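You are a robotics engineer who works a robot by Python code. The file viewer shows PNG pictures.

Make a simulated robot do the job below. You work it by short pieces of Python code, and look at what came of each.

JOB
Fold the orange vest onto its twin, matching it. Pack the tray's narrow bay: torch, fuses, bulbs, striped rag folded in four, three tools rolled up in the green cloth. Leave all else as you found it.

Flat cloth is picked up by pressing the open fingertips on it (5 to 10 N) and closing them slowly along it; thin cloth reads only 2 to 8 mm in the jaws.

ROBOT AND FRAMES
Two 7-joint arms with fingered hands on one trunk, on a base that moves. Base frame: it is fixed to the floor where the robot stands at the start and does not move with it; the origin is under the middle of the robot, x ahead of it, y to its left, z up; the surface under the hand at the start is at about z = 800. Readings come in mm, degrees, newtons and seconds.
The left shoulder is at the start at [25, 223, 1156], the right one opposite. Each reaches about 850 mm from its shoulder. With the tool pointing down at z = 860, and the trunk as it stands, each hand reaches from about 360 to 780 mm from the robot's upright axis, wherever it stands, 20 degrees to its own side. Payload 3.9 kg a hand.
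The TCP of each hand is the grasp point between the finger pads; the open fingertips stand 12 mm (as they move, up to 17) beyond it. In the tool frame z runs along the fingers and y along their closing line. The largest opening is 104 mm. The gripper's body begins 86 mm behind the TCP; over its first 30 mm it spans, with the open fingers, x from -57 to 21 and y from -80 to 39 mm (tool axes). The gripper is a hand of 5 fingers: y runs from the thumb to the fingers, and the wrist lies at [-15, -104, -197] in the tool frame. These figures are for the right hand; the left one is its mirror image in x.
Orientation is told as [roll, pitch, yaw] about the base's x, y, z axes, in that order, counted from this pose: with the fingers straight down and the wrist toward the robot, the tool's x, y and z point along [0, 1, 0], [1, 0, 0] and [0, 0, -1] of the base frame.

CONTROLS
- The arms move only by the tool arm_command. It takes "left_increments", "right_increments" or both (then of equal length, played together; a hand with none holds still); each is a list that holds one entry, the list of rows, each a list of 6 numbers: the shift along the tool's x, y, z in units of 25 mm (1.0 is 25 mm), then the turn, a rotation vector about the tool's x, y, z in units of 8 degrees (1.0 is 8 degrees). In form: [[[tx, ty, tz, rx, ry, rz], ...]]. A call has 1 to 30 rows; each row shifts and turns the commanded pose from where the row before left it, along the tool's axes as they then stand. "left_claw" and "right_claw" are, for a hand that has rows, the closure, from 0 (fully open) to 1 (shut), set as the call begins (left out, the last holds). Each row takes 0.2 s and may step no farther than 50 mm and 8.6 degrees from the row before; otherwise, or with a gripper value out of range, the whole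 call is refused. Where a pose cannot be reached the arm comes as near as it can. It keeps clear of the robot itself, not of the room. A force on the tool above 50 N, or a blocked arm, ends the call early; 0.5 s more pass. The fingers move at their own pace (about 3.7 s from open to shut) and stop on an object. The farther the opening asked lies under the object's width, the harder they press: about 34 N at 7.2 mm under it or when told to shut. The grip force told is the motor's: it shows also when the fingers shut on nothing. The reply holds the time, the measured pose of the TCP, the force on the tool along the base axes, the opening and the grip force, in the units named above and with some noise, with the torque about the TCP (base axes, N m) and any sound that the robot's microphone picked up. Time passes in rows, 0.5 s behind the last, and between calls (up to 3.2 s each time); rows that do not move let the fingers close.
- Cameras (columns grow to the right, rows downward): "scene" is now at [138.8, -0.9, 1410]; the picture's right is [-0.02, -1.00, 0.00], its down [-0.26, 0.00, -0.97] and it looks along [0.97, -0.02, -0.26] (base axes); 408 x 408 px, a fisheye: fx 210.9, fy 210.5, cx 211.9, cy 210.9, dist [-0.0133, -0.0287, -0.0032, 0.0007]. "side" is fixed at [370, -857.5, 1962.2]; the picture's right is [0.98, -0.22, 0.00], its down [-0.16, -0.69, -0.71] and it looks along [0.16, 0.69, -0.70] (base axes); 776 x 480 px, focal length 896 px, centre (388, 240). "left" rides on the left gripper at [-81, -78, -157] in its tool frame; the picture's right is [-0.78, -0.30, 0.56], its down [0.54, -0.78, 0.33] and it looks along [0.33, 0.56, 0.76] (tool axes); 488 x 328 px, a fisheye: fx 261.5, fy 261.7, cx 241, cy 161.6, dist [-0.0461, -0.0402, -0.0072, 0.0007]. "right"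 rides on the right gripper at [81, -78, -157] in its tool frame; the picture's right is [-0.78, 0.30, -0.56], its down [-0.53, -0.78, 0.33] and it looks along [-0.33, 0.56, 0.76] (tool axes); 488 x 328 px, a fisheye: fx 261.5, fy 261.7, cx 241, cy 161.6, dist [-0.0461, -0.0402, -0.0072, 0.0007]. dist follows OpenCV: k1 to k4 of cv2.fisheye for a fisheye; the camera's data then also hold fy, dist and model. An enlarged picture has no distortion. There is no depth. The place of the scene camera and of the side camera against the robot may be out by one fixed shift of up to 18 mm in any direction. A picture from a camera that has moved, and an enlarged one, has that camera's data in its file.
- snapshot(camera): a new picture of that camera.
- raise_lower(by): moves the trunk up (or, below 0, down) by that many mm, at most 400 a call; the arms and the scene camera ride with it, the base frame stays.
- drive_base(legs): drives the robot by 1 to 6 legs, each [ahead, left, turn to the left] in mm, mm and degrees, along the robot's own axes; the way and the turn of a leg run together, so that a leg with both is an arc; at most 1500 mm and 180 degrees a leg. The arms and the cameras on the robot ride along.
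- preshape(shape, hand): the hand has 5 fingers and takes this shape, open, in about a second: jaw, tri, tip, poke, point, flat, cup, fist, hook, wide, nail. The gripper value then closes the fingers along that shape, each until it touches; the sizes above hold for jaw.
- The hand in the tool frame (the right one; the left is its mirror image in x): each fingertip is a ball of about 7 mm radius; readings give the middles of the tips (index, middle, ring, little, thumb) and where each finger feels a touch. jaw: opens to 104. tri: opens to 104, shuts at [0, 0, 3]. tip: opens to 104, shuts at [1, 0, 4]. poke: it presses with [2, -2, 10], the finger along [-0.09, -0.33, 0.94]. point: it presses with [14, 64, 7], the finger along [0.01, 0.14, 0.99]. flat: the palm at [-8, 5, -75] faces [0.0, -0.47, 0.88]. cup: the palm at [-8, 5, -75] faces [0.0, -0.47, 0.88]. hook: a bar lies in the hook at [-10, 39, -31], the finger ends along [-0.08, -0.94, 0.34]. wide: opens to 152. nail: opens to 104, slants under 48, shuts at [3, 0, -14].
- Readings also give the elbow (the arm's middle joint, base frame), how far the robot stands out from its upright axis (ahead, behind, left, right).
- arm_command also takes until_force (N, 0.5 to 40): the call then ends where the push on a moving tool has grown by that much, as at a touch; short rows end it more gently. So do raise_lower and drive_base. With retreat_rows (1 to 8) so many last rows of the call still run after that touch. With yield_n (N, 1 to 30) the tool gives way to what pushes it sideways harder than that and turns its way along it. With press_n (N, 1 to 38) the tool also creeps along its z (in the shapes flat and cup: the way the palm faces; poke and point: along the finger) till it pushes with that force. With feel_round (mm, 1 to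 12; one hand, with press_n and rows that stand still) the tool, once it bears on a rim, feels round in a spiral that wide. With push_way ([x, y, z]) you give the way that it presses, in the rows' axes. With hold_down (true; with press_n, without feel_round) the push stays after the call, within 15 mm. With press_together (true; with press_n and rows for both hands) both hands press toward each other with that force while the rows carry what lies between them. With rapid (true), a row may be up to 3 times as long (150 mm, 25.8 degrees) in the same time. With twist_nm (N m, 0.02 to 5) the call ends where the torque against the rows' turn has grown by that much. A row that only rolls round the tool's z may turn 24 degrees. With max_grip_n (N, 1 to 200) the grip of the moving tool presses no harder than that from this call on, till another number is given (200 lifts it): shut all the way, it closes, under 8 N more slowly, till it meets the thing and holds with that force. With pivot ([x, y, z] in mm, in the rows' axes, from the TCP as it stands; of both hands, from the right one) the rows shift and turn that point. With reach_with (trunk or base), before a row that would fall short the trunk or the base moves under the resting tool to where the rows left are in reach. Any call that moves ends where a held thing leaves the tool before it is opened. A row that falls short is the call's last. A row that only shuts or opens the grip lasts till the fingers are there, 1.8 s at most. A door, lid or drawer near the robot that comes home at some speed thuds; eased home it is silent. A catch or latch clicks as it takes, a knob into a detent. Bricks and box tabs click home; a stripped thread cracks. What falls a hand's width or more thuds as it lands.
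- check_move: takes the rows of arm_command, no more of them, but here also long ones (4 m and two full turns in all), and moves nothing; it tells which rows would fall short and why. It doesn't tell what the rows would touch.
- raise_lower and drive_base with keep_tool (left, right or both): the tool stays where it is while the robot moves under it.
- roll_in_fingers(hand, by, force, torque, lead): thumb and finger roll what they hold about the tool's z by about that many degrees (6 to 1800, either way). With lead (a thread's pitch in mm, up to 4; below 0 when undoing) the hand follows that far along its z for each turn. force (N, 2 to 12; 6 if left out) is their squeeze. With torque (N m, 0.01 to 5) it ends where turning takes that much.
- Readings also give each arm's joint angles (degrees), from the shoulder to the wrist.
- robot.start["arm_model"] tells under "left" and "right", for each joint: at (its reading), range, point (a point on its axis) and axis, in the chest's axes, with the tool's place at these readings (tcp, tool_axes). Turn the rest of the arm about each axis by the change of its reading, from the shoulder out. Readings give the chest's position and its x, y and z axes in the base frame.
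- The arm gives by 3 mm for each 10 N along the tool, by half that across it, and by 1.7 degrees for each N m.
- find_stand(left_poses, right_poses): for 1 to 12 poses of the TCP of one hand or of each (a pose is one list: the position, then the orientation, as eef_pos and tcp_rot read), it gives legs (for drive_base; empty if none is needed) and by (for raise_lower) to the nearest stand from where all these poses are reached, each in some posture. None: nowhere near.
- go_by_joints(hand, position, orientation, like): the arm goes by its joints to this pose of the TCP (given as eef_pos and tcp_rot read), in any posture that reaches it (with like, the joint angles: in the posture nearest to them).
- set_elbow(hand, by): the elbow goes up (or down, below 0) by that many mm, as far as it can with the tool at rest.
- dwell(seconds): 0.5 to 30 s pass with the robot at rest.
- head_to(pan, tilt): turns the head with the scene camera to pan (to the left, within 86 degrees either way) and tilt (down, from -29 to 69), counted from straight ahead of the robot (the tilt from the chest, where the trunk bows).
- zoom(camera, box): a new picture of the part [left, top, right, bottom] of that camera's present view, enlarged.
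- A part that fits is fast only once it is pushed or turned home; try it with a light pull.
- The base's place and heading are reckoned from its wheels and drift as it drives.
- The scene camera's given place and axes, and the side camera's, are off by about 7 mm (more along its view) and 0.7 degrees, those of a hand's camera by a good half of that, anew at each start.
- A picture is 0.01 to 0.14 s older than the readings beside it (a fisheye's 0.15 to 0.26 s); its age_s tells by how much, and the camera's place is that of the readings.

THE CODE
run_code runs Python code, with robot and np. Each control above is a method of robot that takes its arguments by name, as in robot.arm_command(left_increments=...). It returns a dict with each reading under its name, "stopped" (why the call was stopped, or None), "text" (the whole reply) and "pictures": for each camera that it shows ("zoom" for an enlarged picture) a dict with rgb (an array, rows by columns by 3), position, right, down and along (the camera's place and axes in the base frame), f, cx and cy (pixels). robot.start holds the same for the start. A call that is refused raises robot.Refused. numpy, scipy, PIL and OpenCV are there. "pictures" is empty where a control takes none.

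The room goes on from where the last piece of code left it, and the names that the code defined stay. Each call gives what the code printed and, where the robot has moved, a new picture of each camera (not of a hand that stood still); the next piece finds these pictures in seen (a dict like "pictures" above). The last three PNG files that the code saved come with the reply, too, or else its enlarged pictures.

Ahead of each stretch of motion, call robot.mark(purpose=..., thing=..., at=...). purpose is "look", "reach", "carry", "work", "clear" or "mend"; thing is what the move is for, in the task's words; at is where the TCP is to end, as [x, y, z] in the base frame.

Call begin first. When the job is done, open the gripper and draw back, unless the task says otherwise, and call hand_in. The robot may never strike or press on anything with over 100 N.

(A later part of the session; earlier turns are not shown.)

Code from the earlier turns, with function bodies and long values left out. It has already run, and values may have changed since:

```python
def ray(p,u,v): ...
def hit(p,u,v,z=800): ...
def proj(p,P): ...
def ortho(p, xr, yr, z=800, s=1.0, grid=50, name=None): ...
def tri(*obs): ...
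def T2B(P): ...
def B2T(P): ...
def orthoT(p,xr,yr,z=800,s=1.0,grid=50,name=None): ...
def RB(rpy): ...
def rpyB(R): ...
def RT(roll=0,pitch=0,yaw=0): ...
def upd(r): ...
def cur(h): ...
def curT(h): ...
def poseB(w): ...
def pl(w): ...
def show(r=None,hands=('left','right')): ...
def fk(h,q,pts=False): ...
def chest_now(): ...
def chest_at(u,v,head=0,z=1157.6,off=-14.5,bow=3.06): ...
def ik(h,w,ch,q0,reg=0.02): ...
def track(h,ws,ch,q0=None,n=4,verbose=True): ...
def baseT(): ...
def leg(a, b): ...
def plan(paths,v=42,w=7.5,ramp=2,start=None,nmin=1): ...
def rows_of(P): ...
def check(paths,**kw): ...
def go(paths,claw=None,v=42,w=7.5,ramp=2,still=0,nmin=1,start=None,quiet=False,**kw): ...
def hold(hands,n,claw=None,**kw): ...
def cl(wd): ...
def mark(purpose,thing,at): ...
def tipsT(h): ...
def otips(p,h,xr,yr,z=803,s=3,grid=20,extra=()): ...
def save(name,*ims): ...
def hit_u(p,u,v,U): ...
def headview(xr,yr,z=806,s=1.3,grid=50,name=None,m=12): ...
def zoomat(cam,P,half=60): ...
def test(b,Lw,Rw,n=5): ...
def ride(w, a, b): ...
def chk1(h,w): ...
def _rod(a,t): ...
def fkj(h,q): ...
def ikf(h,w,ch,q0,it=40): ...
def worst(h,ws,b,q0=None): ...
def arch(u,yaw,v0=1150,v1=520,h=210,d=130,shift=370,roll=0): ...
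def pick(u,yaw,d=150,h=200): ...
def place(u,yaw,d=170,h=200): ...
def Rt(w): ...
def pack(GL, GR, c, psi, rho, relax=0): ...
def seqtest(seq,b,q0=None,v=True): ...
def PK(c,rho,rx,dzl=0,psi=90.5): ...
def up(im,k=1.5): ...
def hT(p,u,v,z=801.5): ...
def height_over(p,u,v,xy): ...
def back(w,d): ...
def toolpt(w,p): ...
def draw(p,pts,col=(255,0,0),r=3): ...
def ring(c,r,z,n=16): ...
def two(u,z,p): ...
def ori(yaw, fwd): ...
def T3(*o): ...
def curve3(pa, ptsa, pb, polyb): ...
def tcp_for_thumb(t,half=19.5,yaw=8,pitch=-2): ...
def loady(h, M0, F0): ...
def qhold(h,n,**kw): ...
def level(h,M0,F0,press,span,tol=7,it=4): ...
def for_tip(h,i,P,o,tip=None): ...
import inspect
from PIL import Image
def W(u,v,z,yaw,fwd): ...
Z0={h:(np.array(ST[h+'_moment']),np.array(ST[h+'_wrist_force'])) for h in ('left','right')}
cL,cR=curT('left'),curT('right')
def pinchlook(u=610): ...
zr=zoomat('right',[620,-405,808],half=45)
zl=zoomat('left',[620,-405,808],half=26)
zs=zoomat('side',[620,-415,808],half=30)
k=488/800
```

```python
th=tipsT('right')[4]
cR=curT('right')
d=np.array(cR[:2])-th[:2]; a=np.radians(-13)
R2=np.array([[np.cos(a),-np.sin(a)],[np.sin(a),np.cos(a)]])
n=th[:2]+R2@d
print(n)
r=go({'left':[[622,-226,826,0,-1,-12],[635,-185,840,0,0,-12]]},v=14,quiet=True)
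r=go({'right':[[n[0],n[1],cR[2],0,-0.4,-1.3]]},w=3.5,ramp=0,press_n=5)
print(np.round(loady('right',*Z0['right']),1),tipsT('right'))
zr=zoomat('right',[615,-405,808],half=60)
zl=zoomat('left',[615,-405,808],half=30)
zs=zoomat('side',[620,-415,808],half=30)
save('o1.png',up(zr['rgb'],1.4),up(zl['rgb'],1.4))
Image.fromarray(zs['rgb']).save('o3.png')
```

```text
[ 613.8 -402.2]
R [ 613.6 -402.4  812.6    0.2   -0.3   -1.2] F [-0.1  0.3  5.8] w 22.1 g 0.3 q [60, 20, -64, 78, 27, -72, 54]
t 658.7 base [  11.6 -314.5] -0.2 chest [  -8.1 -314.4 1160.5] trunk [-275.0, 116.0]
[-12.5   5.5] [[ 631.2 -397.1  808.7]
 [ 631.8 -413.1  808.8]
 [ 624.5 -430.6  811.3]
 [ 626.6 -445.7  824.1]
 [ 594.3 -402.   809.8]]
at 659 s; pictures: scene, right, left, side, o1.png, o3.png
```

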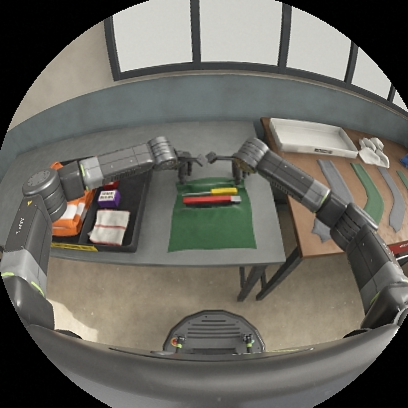

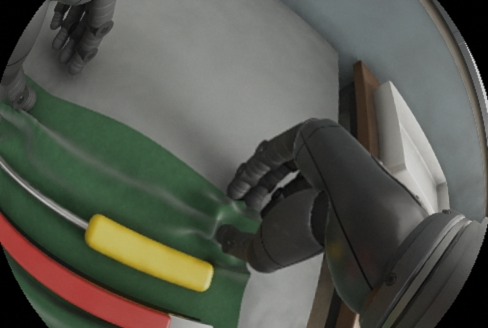

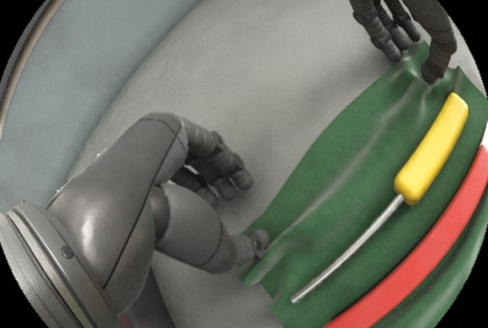

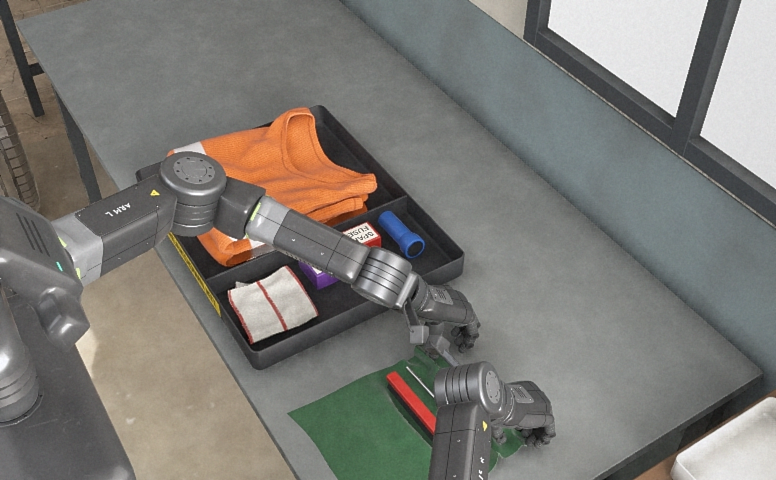

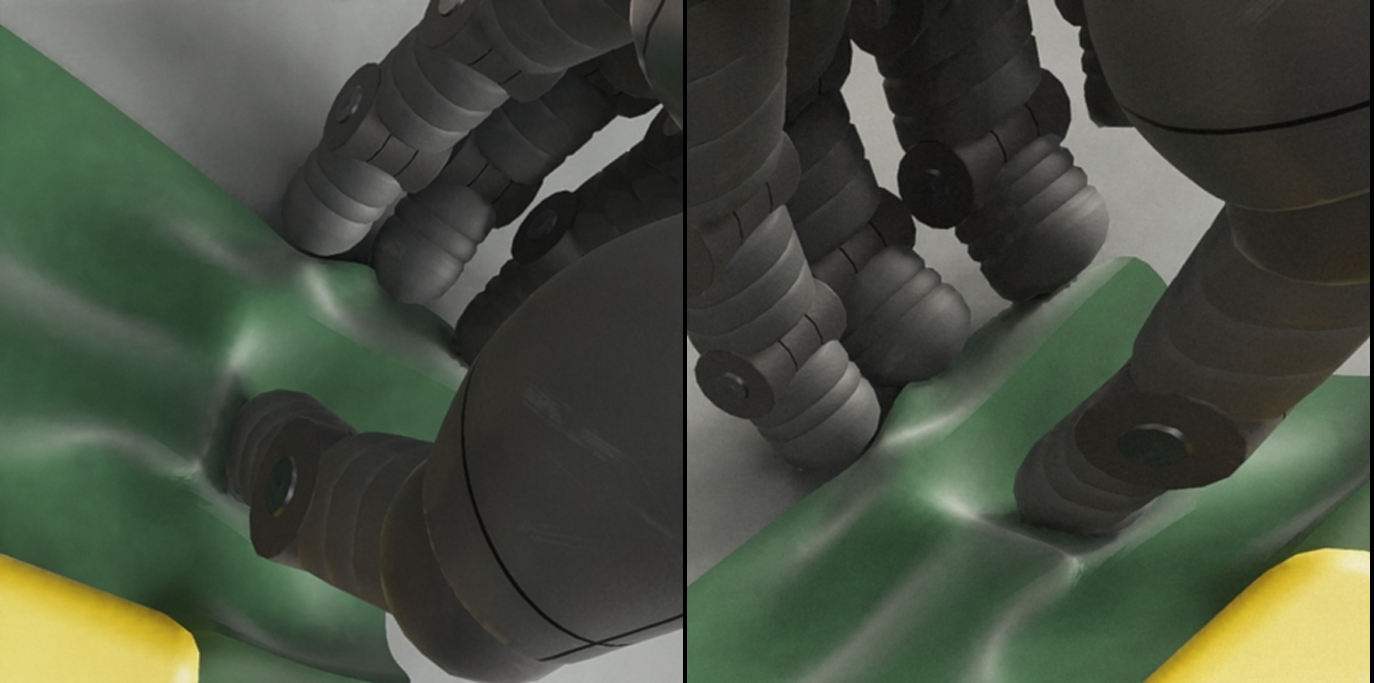

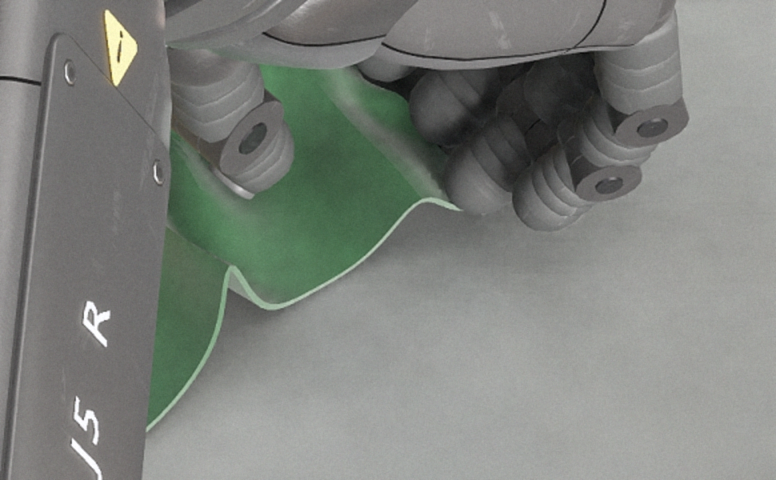

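```python
cR=curT('right')
r=go({'right':[[cR[0]-8,cR[1],cR[2]]]},claw={'right':1},nmin=3,ramp=0,press_n=6,still=3)
print(np.round(loady('right',*Z0['right']),1),tipsT('right'))
zr=zoomat('right',[610,-405,808],half=60)
zl=zoomat('left',[610,-405,808],half=30)
zs=zoomat('side',[615,-415,808],half=30)
save('o1.png',up(zr['rgb'],1.4),up(zl['rgb'],1.4))
Image.fromarray(zs['rgb']).save('o3.png')
```

```text
R [ 606.6 -402.6  812.2    0.3   -0.7   -1.3] F [ 0.9 -0.9  8. ] w 2.8 g 33.9 q [59, 21, -64, 80, 26, -72, 55]
t 660.4 base [  11.7 -314.6] -0.2 chest [  -8.2 -314.4 1160.5] trunk [-275.0, 116.0]
[16.4  7.7] [[ 615.1 -395.8  808.2]
 [ 613.5 -413.8  809.5]
 [ 608.3 -431.2  811.1]
 [ 609.7 -446.   823.6]
 [ 605.3 -401.9  813.7]]
at 660 s; pictures: scene, right, side, o1.png, o3.png
```

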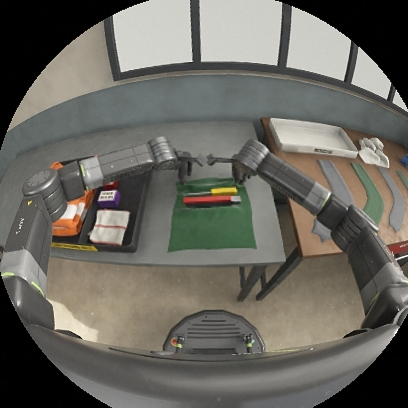

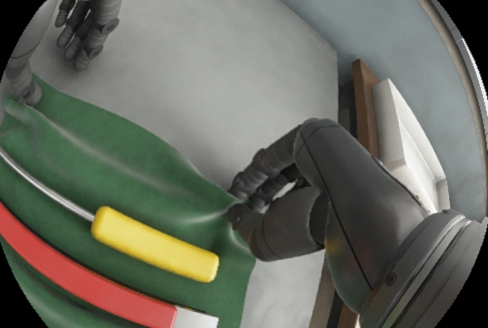

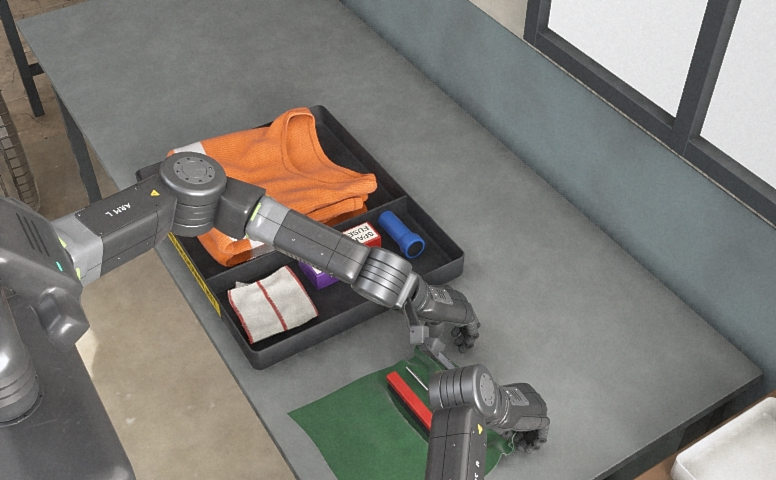

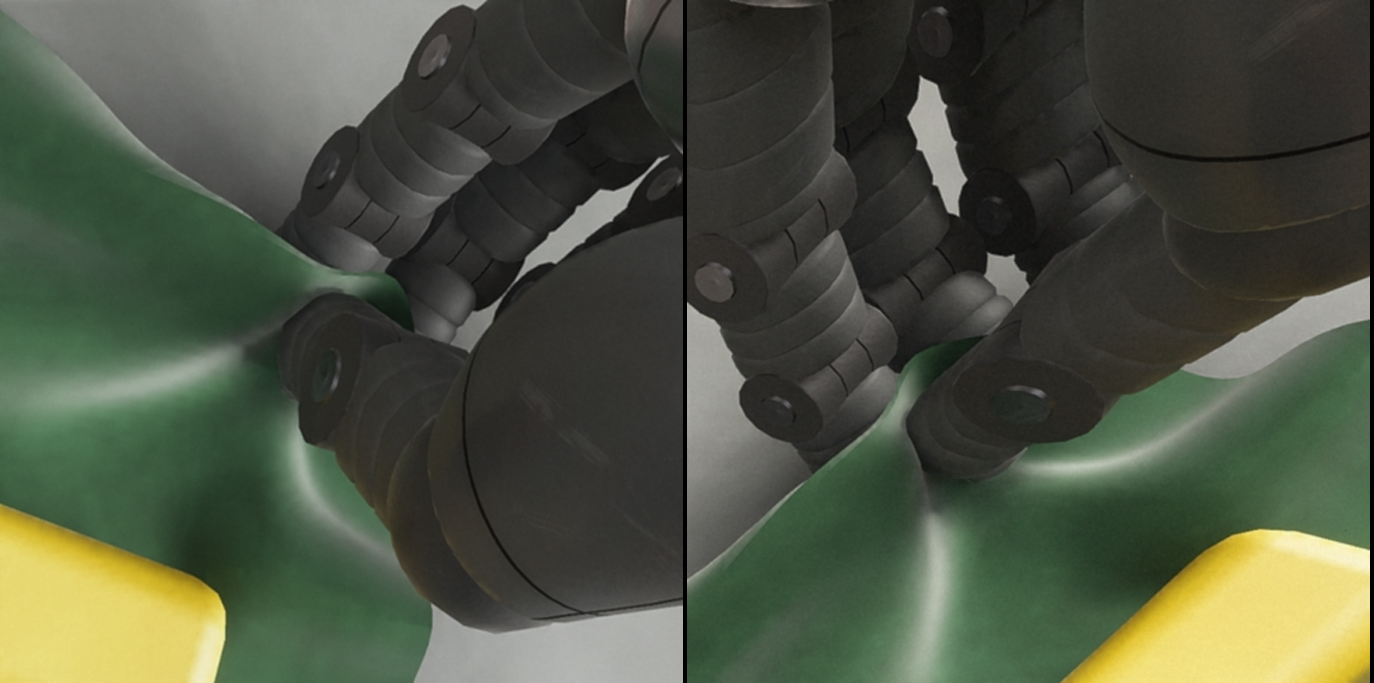

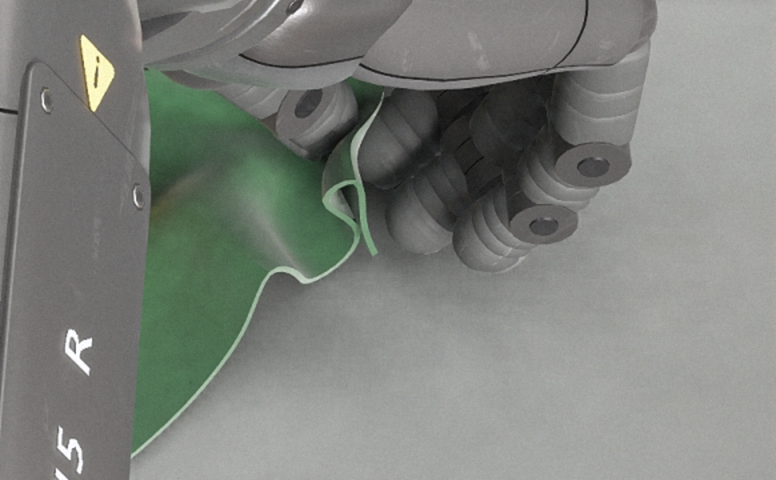

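```python
mark('work','green cloth',[594,-400,858])
r=go({'right':[[606,-402,832,0,-1,2],[596,-400,860,0,-2,14]]},v=10)
zr=zoomat('right',[595,-390,850],half=70)
pl_=robot.snapshot(camera='left')['pictures']['left']
save('o1.png',up(zr['rgb'],1.35),up(pl_['rgb'],2))
img,zp=headview((470,700),(-470,-160),z=803,s=3,grid=50)
Image.fromarray(zp['rgb']).resize((900,900),Image.LANCZOS).save('o2.png')
zs=zoomat('side',[590,-330,825],half=75)
Image.fromarray(zs['rgb']).resize((1164,720),Image.LANCZOS).save('o3.png')
```

```text
R [ 594.6 -400.1  855.8    0.    -1.4   14.1] F [-0.1  0.  -0.1] w 0.0 g 34.1 q [61, 26, -62, 88, 37, -70, 40]
t 662.4 base [  11.6 -314.5] -0.1 chest [  -7.4 -314.7 1160.4] trunk [-275.0, 116.0]
at 662 s; pictures: scene, right, side, o1.png, o2.png, o3.png
```

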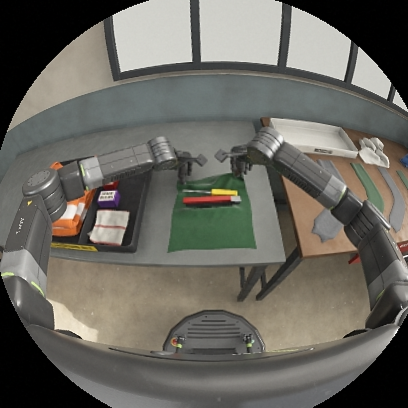

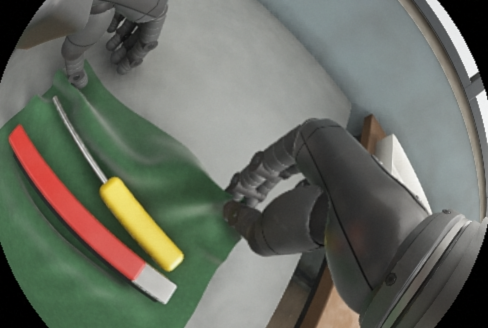

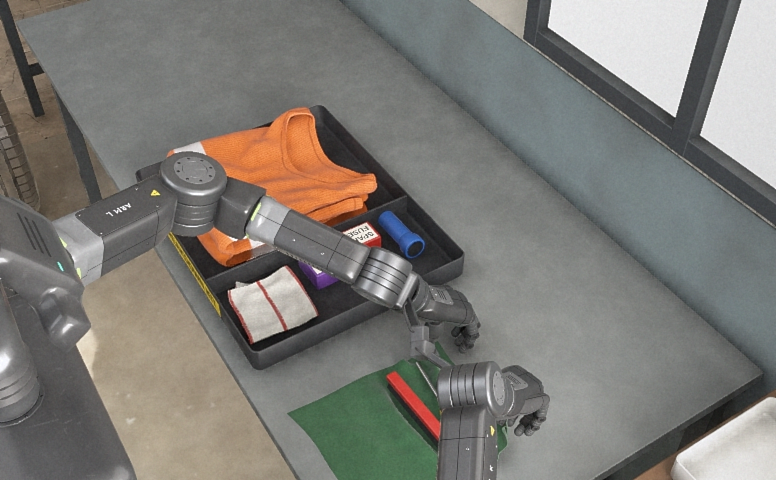

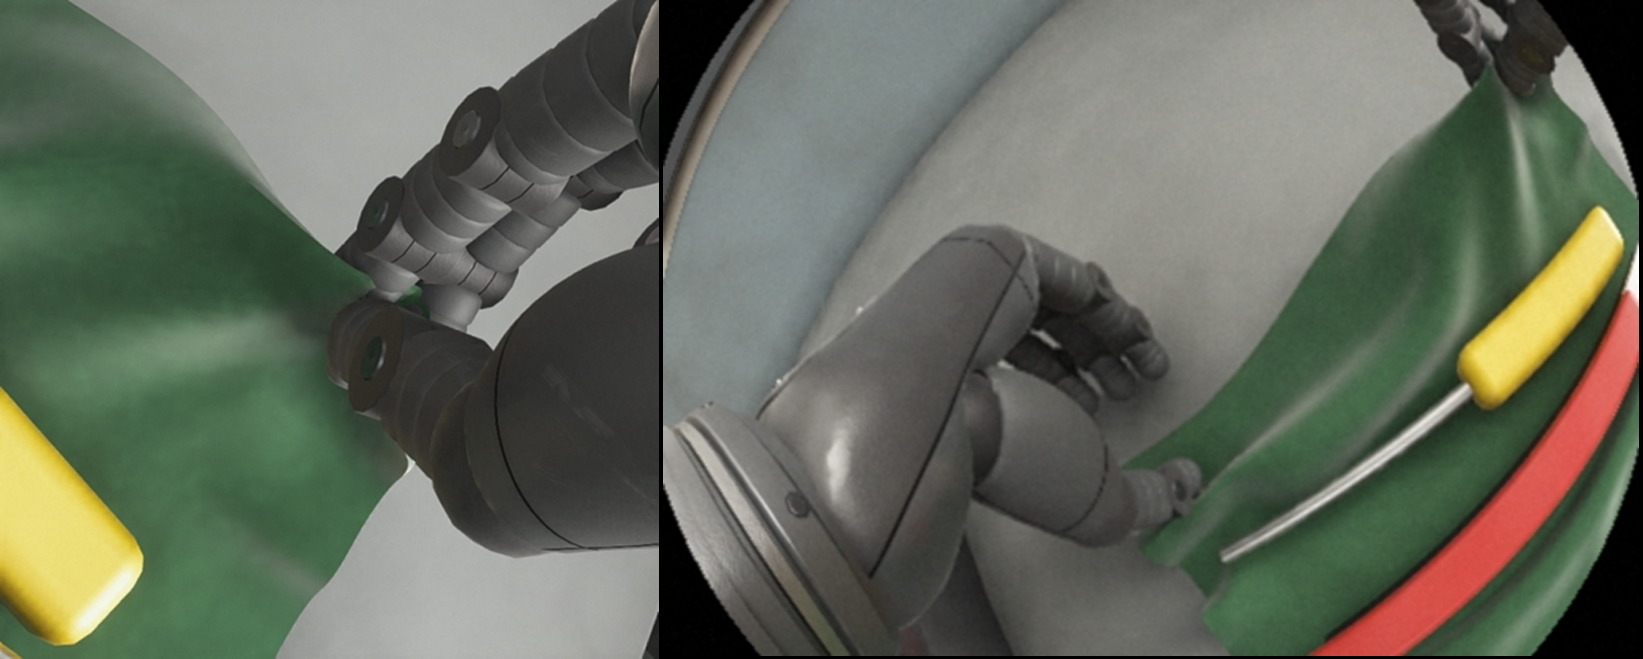

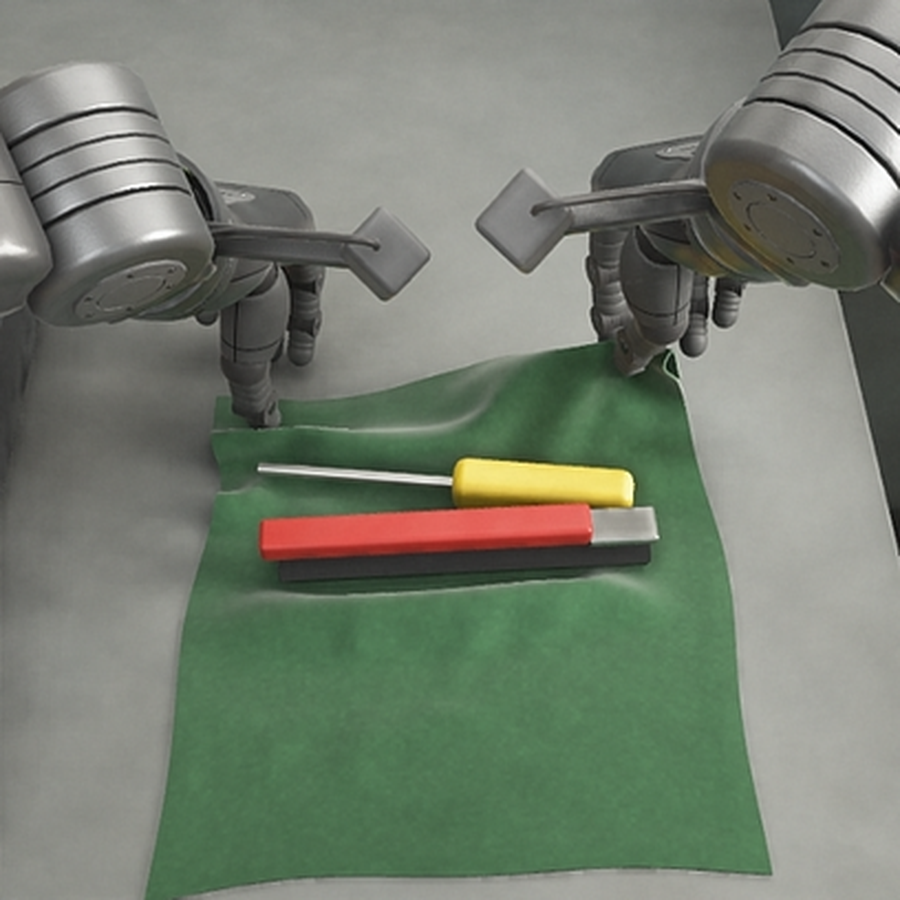

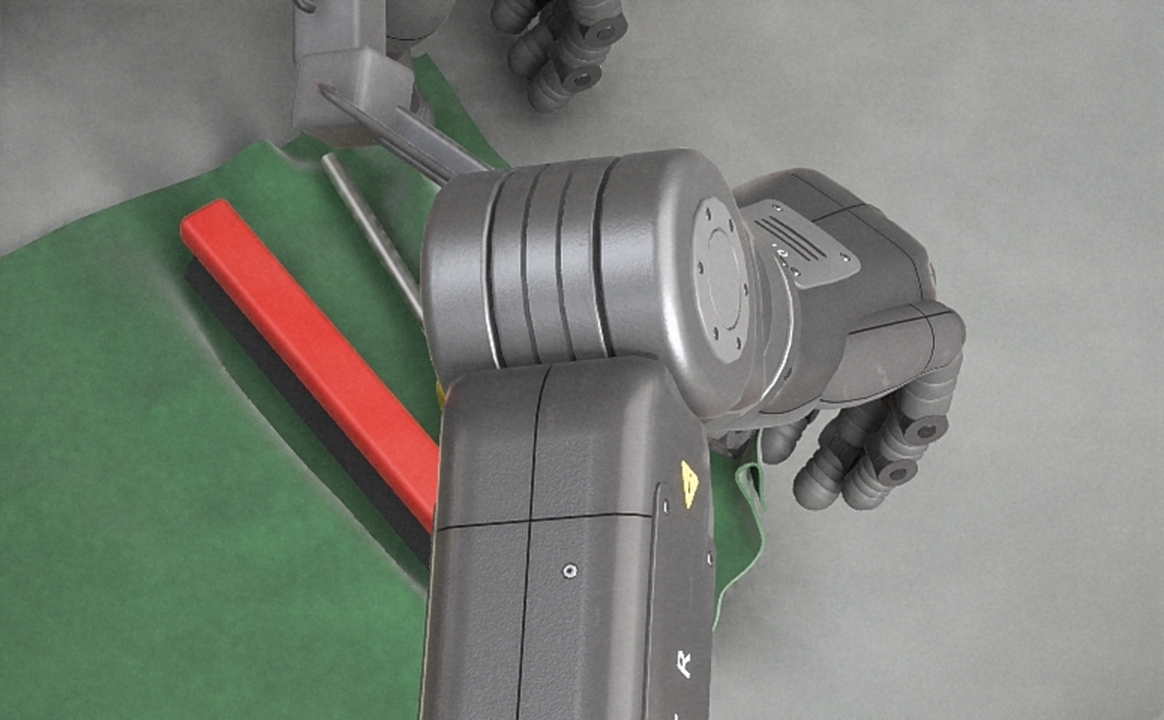

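```python
import cv2
print(curT('left'))
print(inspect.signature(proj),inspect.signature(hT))
def gmask(p):
    a=cv2.GaussianBlur(p['rgb'].astype(np.float32),(0,0),1.0)
    return (a[...,1]-0.5*(a[...,0]+a[...,2]))/(a.sum(-1)/3+8)
def projT(p,P):
    P=np.atleast_2d(P).astype(float); t=np.radians(18.5)
    B=np.stack([P[:,0]*np.cos(t)-P[:,1]*np.sin(t),P[:,0]*np.sin(t)+P[:,1]*np.cos(t),P[:,2]],1)
    return np.array([proj(p,b) for b in B])
print(projT(zp,[tipsT('right')[4]]), zp['rgb'].shape)
zL=zoomat('left',[605,-300,815],half=150)
def edge_u(p,v,z,u0=700,u1=540):
    us=np.arange(u0,u1,-0.5); px=projT(p,[[u,v,z] for u in us]); m=gmask(p)
    g=[m[int(round(y)),int(round(x))] if 0<=x<m.shape[1]-1 and 0<=y<m.shape[0]-1 else 0 for x,y in px[:,:2]]
    i=np.where(np.array(g)>0.13)[0]
    return us[i[0]] if len(i) else np.nan
for v in range(-200,-400,-20):
    zz=np.arange(795,870,3.); d=np.array([edge_u(zp,v,z)-edge_u(zL,v,z) for z in zz])
    if np.all(np.isnan(d)): print(v,'-'); continue
    i=np.nanargmin(np.abs(d)); print(v,zz[i],edge_u(zL,v,zz[i]),round(d[i],1))
Image.fromarray(zL['rgb']).resize((800,800)).save('o1.png')
```

```text
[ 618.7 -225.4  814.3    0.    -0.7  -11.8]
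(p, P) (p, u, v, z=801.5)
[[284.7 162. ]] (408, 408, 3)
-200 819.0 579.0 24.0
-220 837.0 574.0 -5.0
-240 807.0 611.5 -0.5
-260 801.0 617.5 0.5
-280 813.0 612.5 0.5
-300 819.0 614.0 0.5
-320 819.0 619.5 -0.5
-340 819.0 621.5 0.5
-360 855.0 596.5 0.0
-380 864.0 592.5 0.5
at 662 s; pictures: o1.png
```

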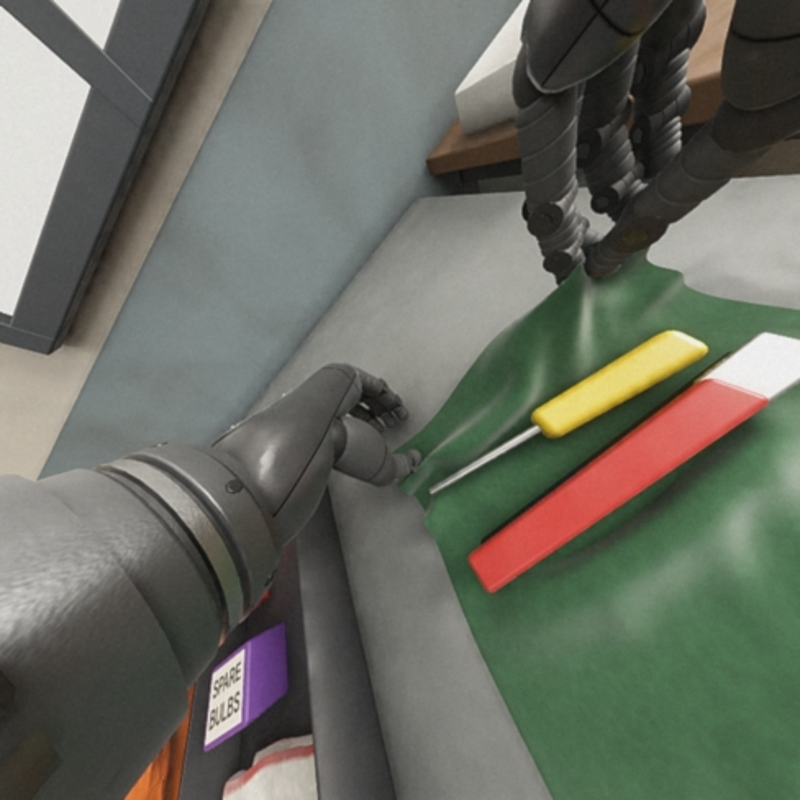

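```python
P={'left':[[622,-226,828,0,0,-12],[640,-225,845,0,10,-18]],'right':[[585,-400,862,0,-3,16],[562,-398,870,0,-6,20]]}
r=go(P,claw={'left':cl(40)},v=9)
def edges(zp,zL,vs=range(-200,-400,-15)):
    out=[]
    for v in vs:
        zz=np.arange(795,885,3.); d=np.array([edge_u(zp,v,z,u1=480)-edge_u(zL,v,z,u1=480) for z in zz])
        if np.all(np.isnan(d)): continue
        i=np.nanargmin(np.abs(d)); out.append((v,zz[i],edge_u(zL,v,zz[i],u1=480),round(d[i],1)))
    print(np.array(out))
img,zp=headview((470,700),(-470,-160),z=803,s=3,grid=50)
zL=zoomat('left',[590,-300,825],half=130)
edges(zp,zL)
Image.fromarray(zp['rgb']).resize((900,900),Image.LANCZOS).save('o2.png')
zr=zoomat('right',[570,-330,830],half=130)
save('o1.png',up(zL['rgb'],1.5),up(zr['rgb'],1.5))
zs=zoomat('side',[590,-300,825],half=75)
Image.fromarray(zs['rgb']).resize((1164,720),Image.LANCZOS).save('o3.png')
```

```text
L [ 639.9 -226.   845.4   -0.1   10.   -18.1] F [-0.1 -0.2  0.3] w 37.5 g 0.0 q [84, 19, -94, 61, 73, -56, 29]
R [ 561.8 -398.4  869.3   -0.1   -6.2   19.8] F [0.1 0.3 0.2] w 0.0 g 34.0 q [58, 32, -62, 99, 35, -68, 40]
t 664.2 base [  11.6 -314.5] -0.1 chest [  -7.4 -315.1 1160.4] trunk [-275.0, 116.0]
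[[-200.   804.   544.5    0. ]
 [-215.   807.   634.     0. ]
 [-230.   801.   636.5    0.5]
 [-245.   804.   629.     0. ]
 [-260.   804.   624.    -1. ]
 [-275.   807.   620.5   -0.5]
 [-290.   807.   619.5    0.5]
 [-305.   816.   615.    -0.5]
 [-320.   825.   610.5   -0.5]
 [-335.   801.   613.     0.5]
 [-350.   828.   602.     0.5]
 [-365.   846.   590.5    0.5]
 [-380.   879.   561.    -0.5]
 [-395.   858.   560.    -1. ]]
at 664 s; pictures: scene, right, left, side, o2.png, o1.png, o3.png
```

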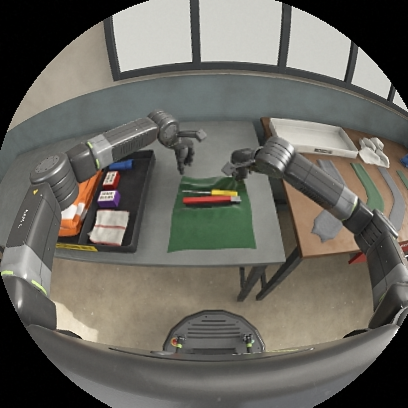

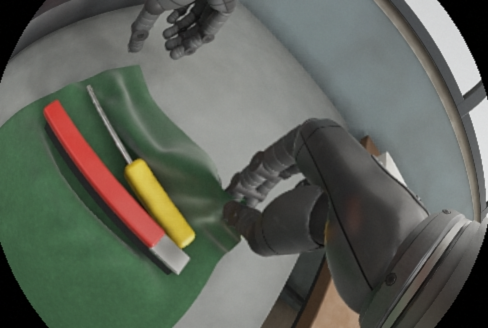

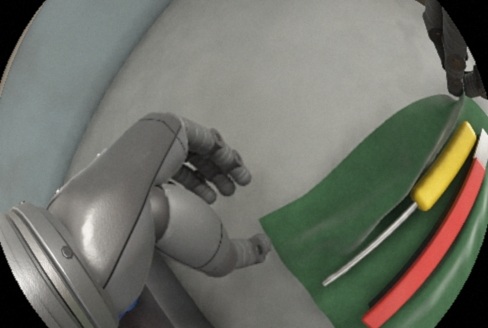

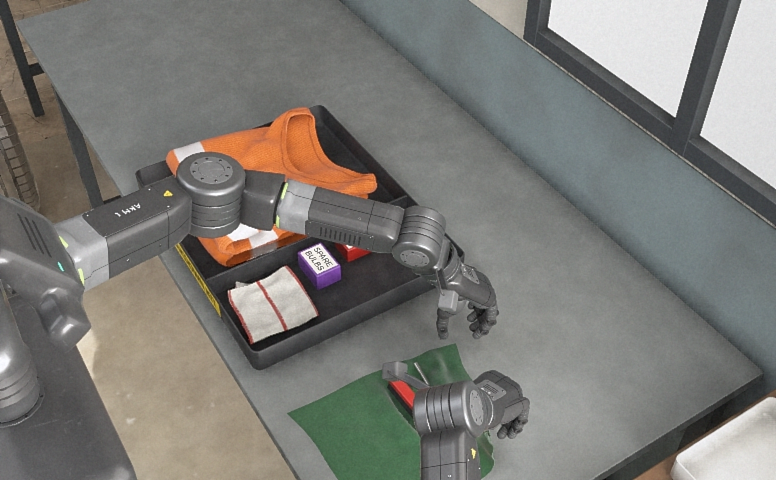

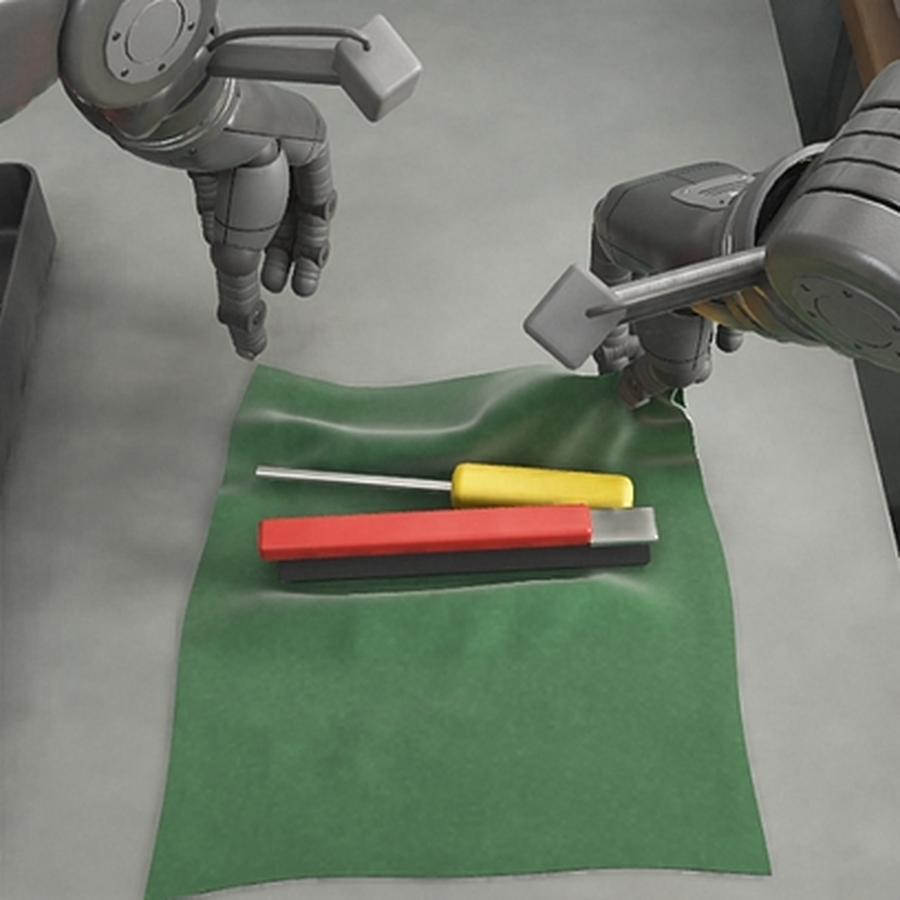

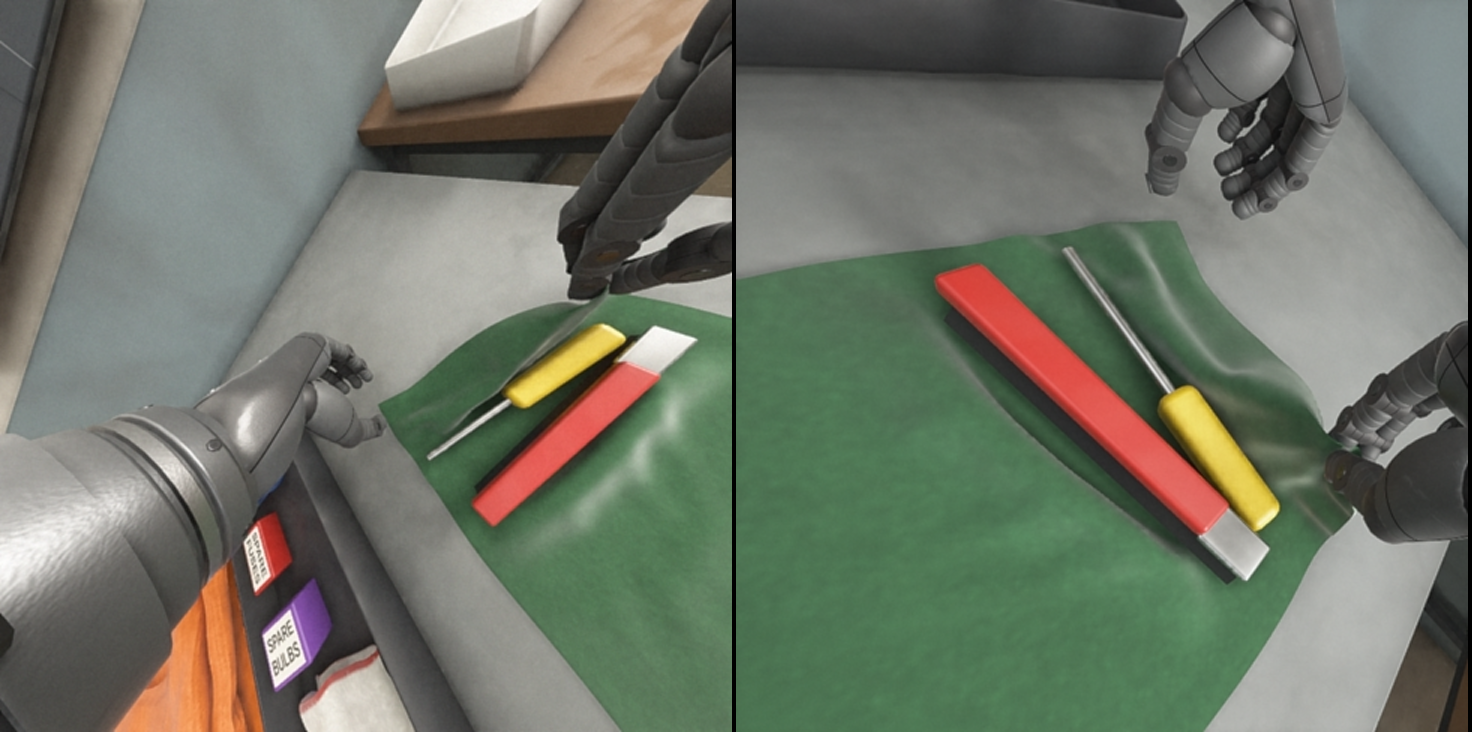

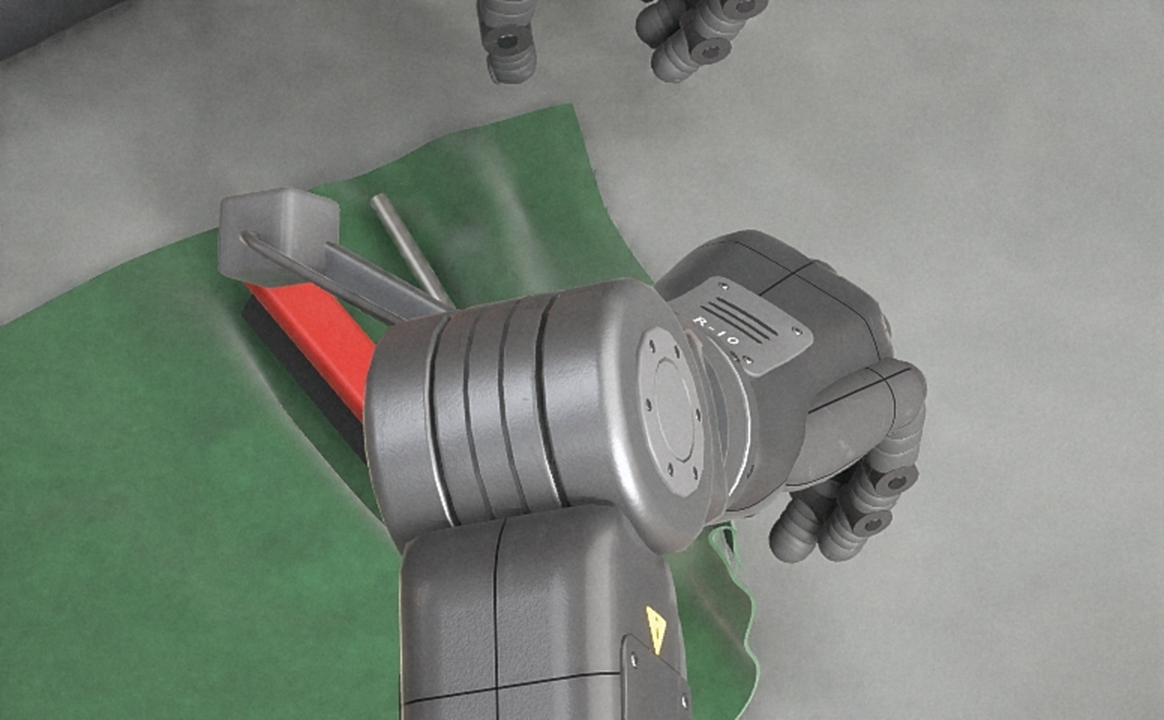

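```python
def Rm(o):
    from scipy.spatial.transform import Rotation as Rt
    return Rt.from_euler('xyz',o,degrees=True).as_matrix()@np.array([[0,1,0],[1,0,0],[0,0,-1.]])
def tcp_for(P,o,tip): return list(np.array(P,float)-Rm(o)@np.array(tip,float))+list(o)
print(tcp_for([0,0,0],[0,0,0],[-6,40,4]))
tipI=[-6,40,4.5]   # left index at opening 66
w1=tcp_for([640,-322,835],[0,20,-48],tipI); w2=tcp_for([633,-324,810.5],[0,22,-50],tipI)
print(w1,w2)
r=check({'left':[w1,w2,tcp_for([592,-318,809.5],[0,22,-48],tipI)]}); print(r['text'][:300])
```

```text
[np.float64(-40.0), np.float64(6.0), np.float64(4.0), 0, 0, 0]
[np.float64(620.3376378838747), np.float64(-291.1958752635401), np.float64(852.9094225265634), 0, 20, -48] [np.float64(614.8405410594322), np.float64(-293.02405660684883), np.float64(829.656591082187), 0, 22, -50]
8 rows; every row is in reach
left fingertips at the last pose, as now bent (base frame): [[652.0, -107.0, 814.0], [660.0, -93.0, 814.0], [670.0, -78.0, 817.0], [683.0, -69.0, 828.0], [611.0, -77.0, 836.0]]
every row is in reach
left fingertips at the last pose, as now bent (base frame): [[652.0, -107.0, 814.0], [660.0, -93.0, 814.0], [670.0, -78.0, 817.0], [683.0, -69.0, 828.0], [611.0, -77.0, 836.0]]
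at 664 s; pictures: scene, side
```

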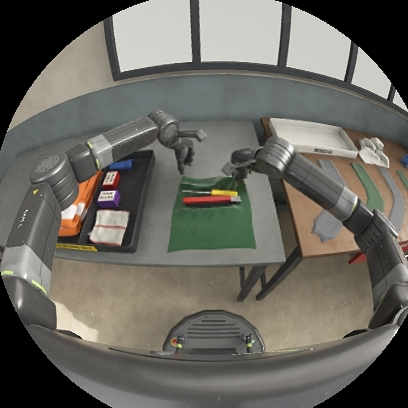

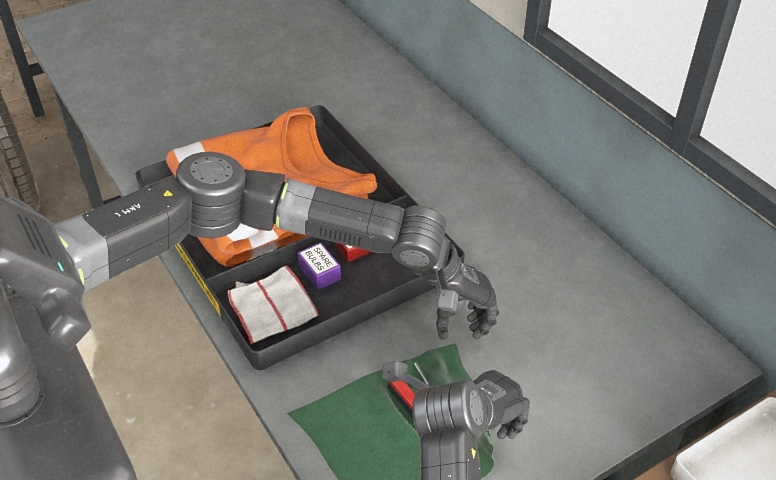

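```python
mark('reach','green cloth',w2[:3])
r=go({'left':[w1,tcp_for([633,-324,816],[0,22,-50],tipI)]},claw={'left':cl(66)},v=22,quiet=True)
r=go({'left':[tcp_for([633,-324,805],[0,22,-50],tipI)]},v=3,ramp=0,until_force=1.5)
print(tipsT('left'))
img,zp=headview((470,700),(-470,-160),z=803,s=3,grid=50)
zp=zoomat('scene',[615,-310,815],half=26)
Image.fromarray(zp['rgb']).resize((900,900),Image.LANCZOS).save('o2.png')
zL=zoomat('left',[620,-315,815],half=75)
zr=zoomat('right',[620,-315,815],half=50)
save('o1.png',up(zL['rgb'],1.5),up(zr['rgb'],1.5))
```

```text
STOPPED: stopped in row 4 (left hand): the force on the tool changed by as much as was asked; the commanded pose now lies on the row's line, as far along as the tool got
L [ 615.7 -292.2  825.7    0.2   22.2  -49.8] F [ 0.  -0.5  1.4] w 66.7 g 0.0 q [82, 0, -88, 34, 86, -67, -16]
t 668.4 base [  11.6 -314.5] -0.2 chest [  -7.4 -315.7 1160.4] trunk [-275.0, 116.0]
[[ 633.8 -323.   807.7]
 [ 646.7 -312.6  807. ]
 [ 660.8 -302.1  809.8]
 [ 674.4 -296.9  821.6]
 [ 590.3 -263.1  838.6]]
at 668 s; pictures: scene, left, side, o2.png, o1.png
```

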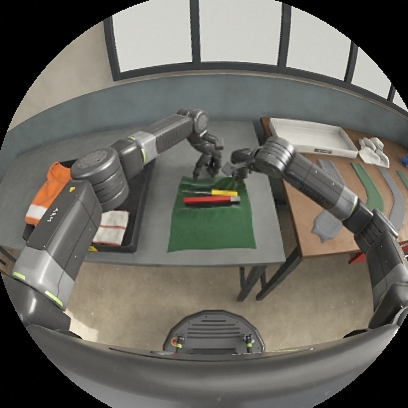

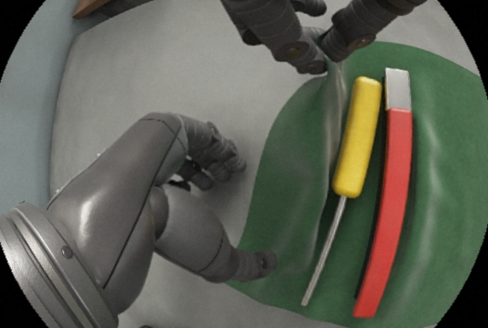

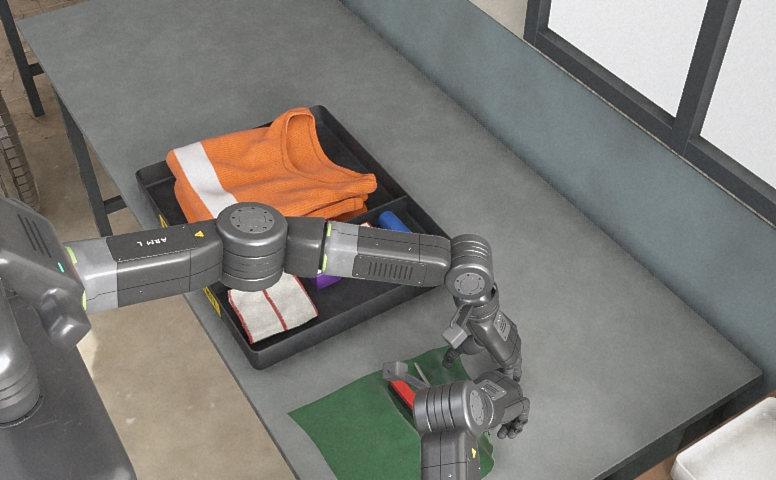

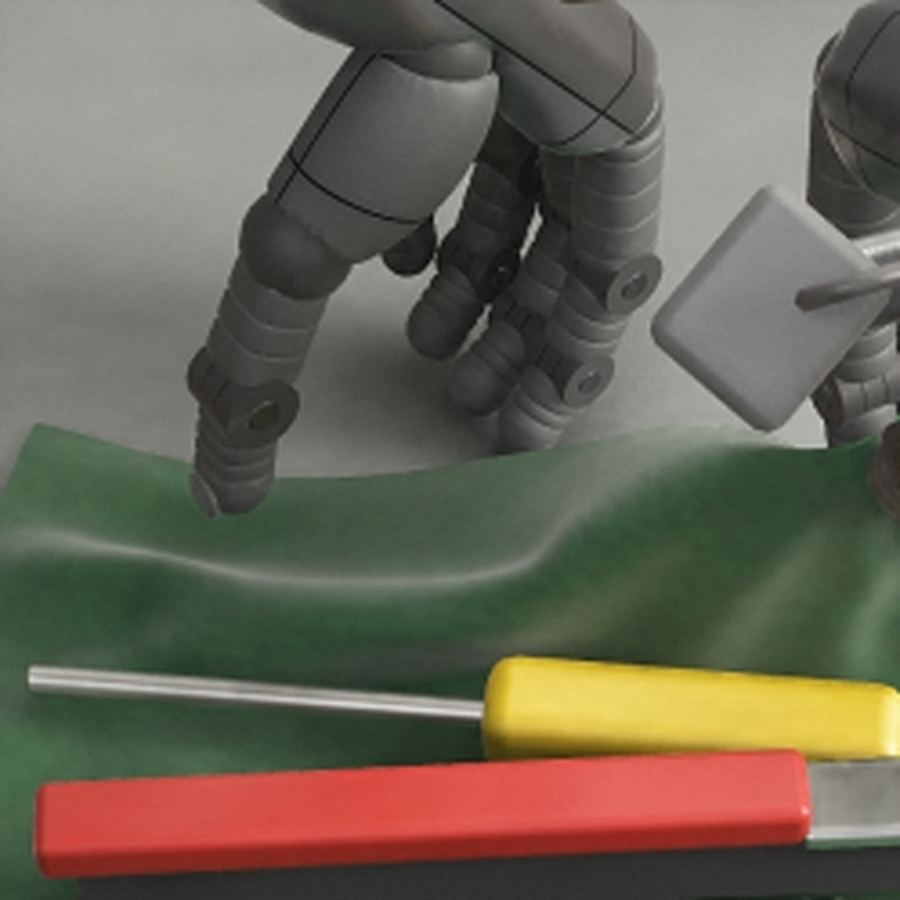

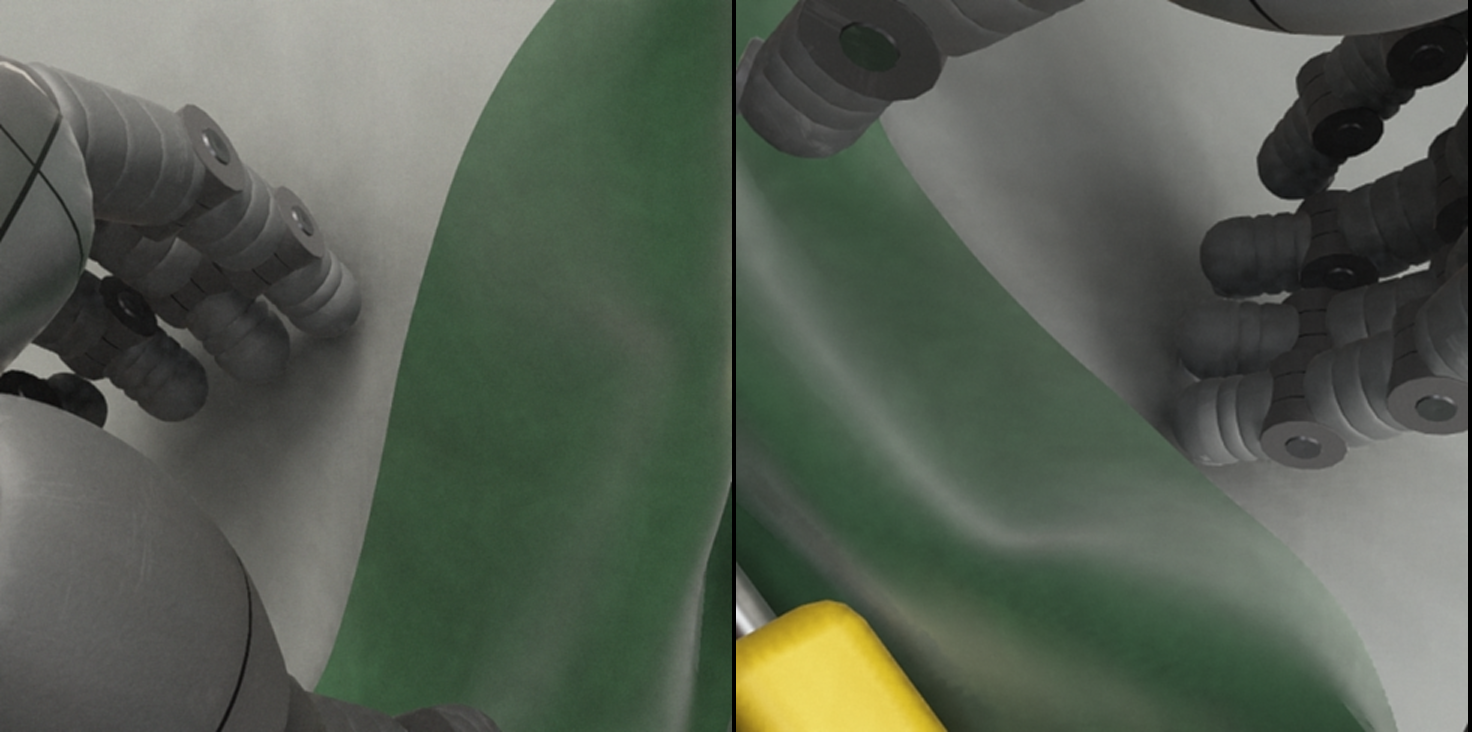

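```python
zt=809.6
P=[tcp_for([604,-321,zt],[0,23,-46],tipI),tcp_for([594,-312,zt],[0,24,-34],tipI),tcp_for([594,-292,zt],[0,24,-24],tipI)]
r=check({'left':P},v=10); print(r['text'][:40])
r=go({'left':P},v=10,w=4,until_force=3)
print(tipsT('left'))
zp=zoomat('scene',[600,-300,815],half=34)
Image.fromarray(zp['rgb']).resize((900,900),Image.LANCZOS).save('o2.png')
zL=zoomat('left',[605,-290,815],half=90)
zr=zoomat('right',[605,-280,815],half=60)
save('o1.png',up(zL['rgb'],1.5),up(zr['rgb'],1.5))
```

```text
9 rows; every row is in reach
left fingertips at the last pose, as now bent (base frame): [[654.0, -89.0, 810.0], [657.0, -72.0, 810.0], [660.0, -55.0, 813.0], [667.0, -42.0, 825.0], [583.0, -75.0, 844.0]]
every row is in reach
left fingertips at
L [ 564.5 -272.3  830.2    0.1   23.8  -24.4] F [ 0.2 -0.4  0.2] w 67.4 g 0.0 q [83, 14, -93, 64, 78, -69, 28]
t 671.6 base [  11.6 -314.5] -0.2 chest [  -7.3 -315.2 1159.7] trunk [-275.0, 116.0]
[[ 593.9 -291.5  810.8]
 [ 600.7 -277.2  810.5]
 [ 609.1 -261.8  813.3]
 [ 619.4 -251.3  824.8]
 [ 529.4 -257.1  844.2]]
at 672 s; pictures: scene, left, side, o2.png, o1.png
```

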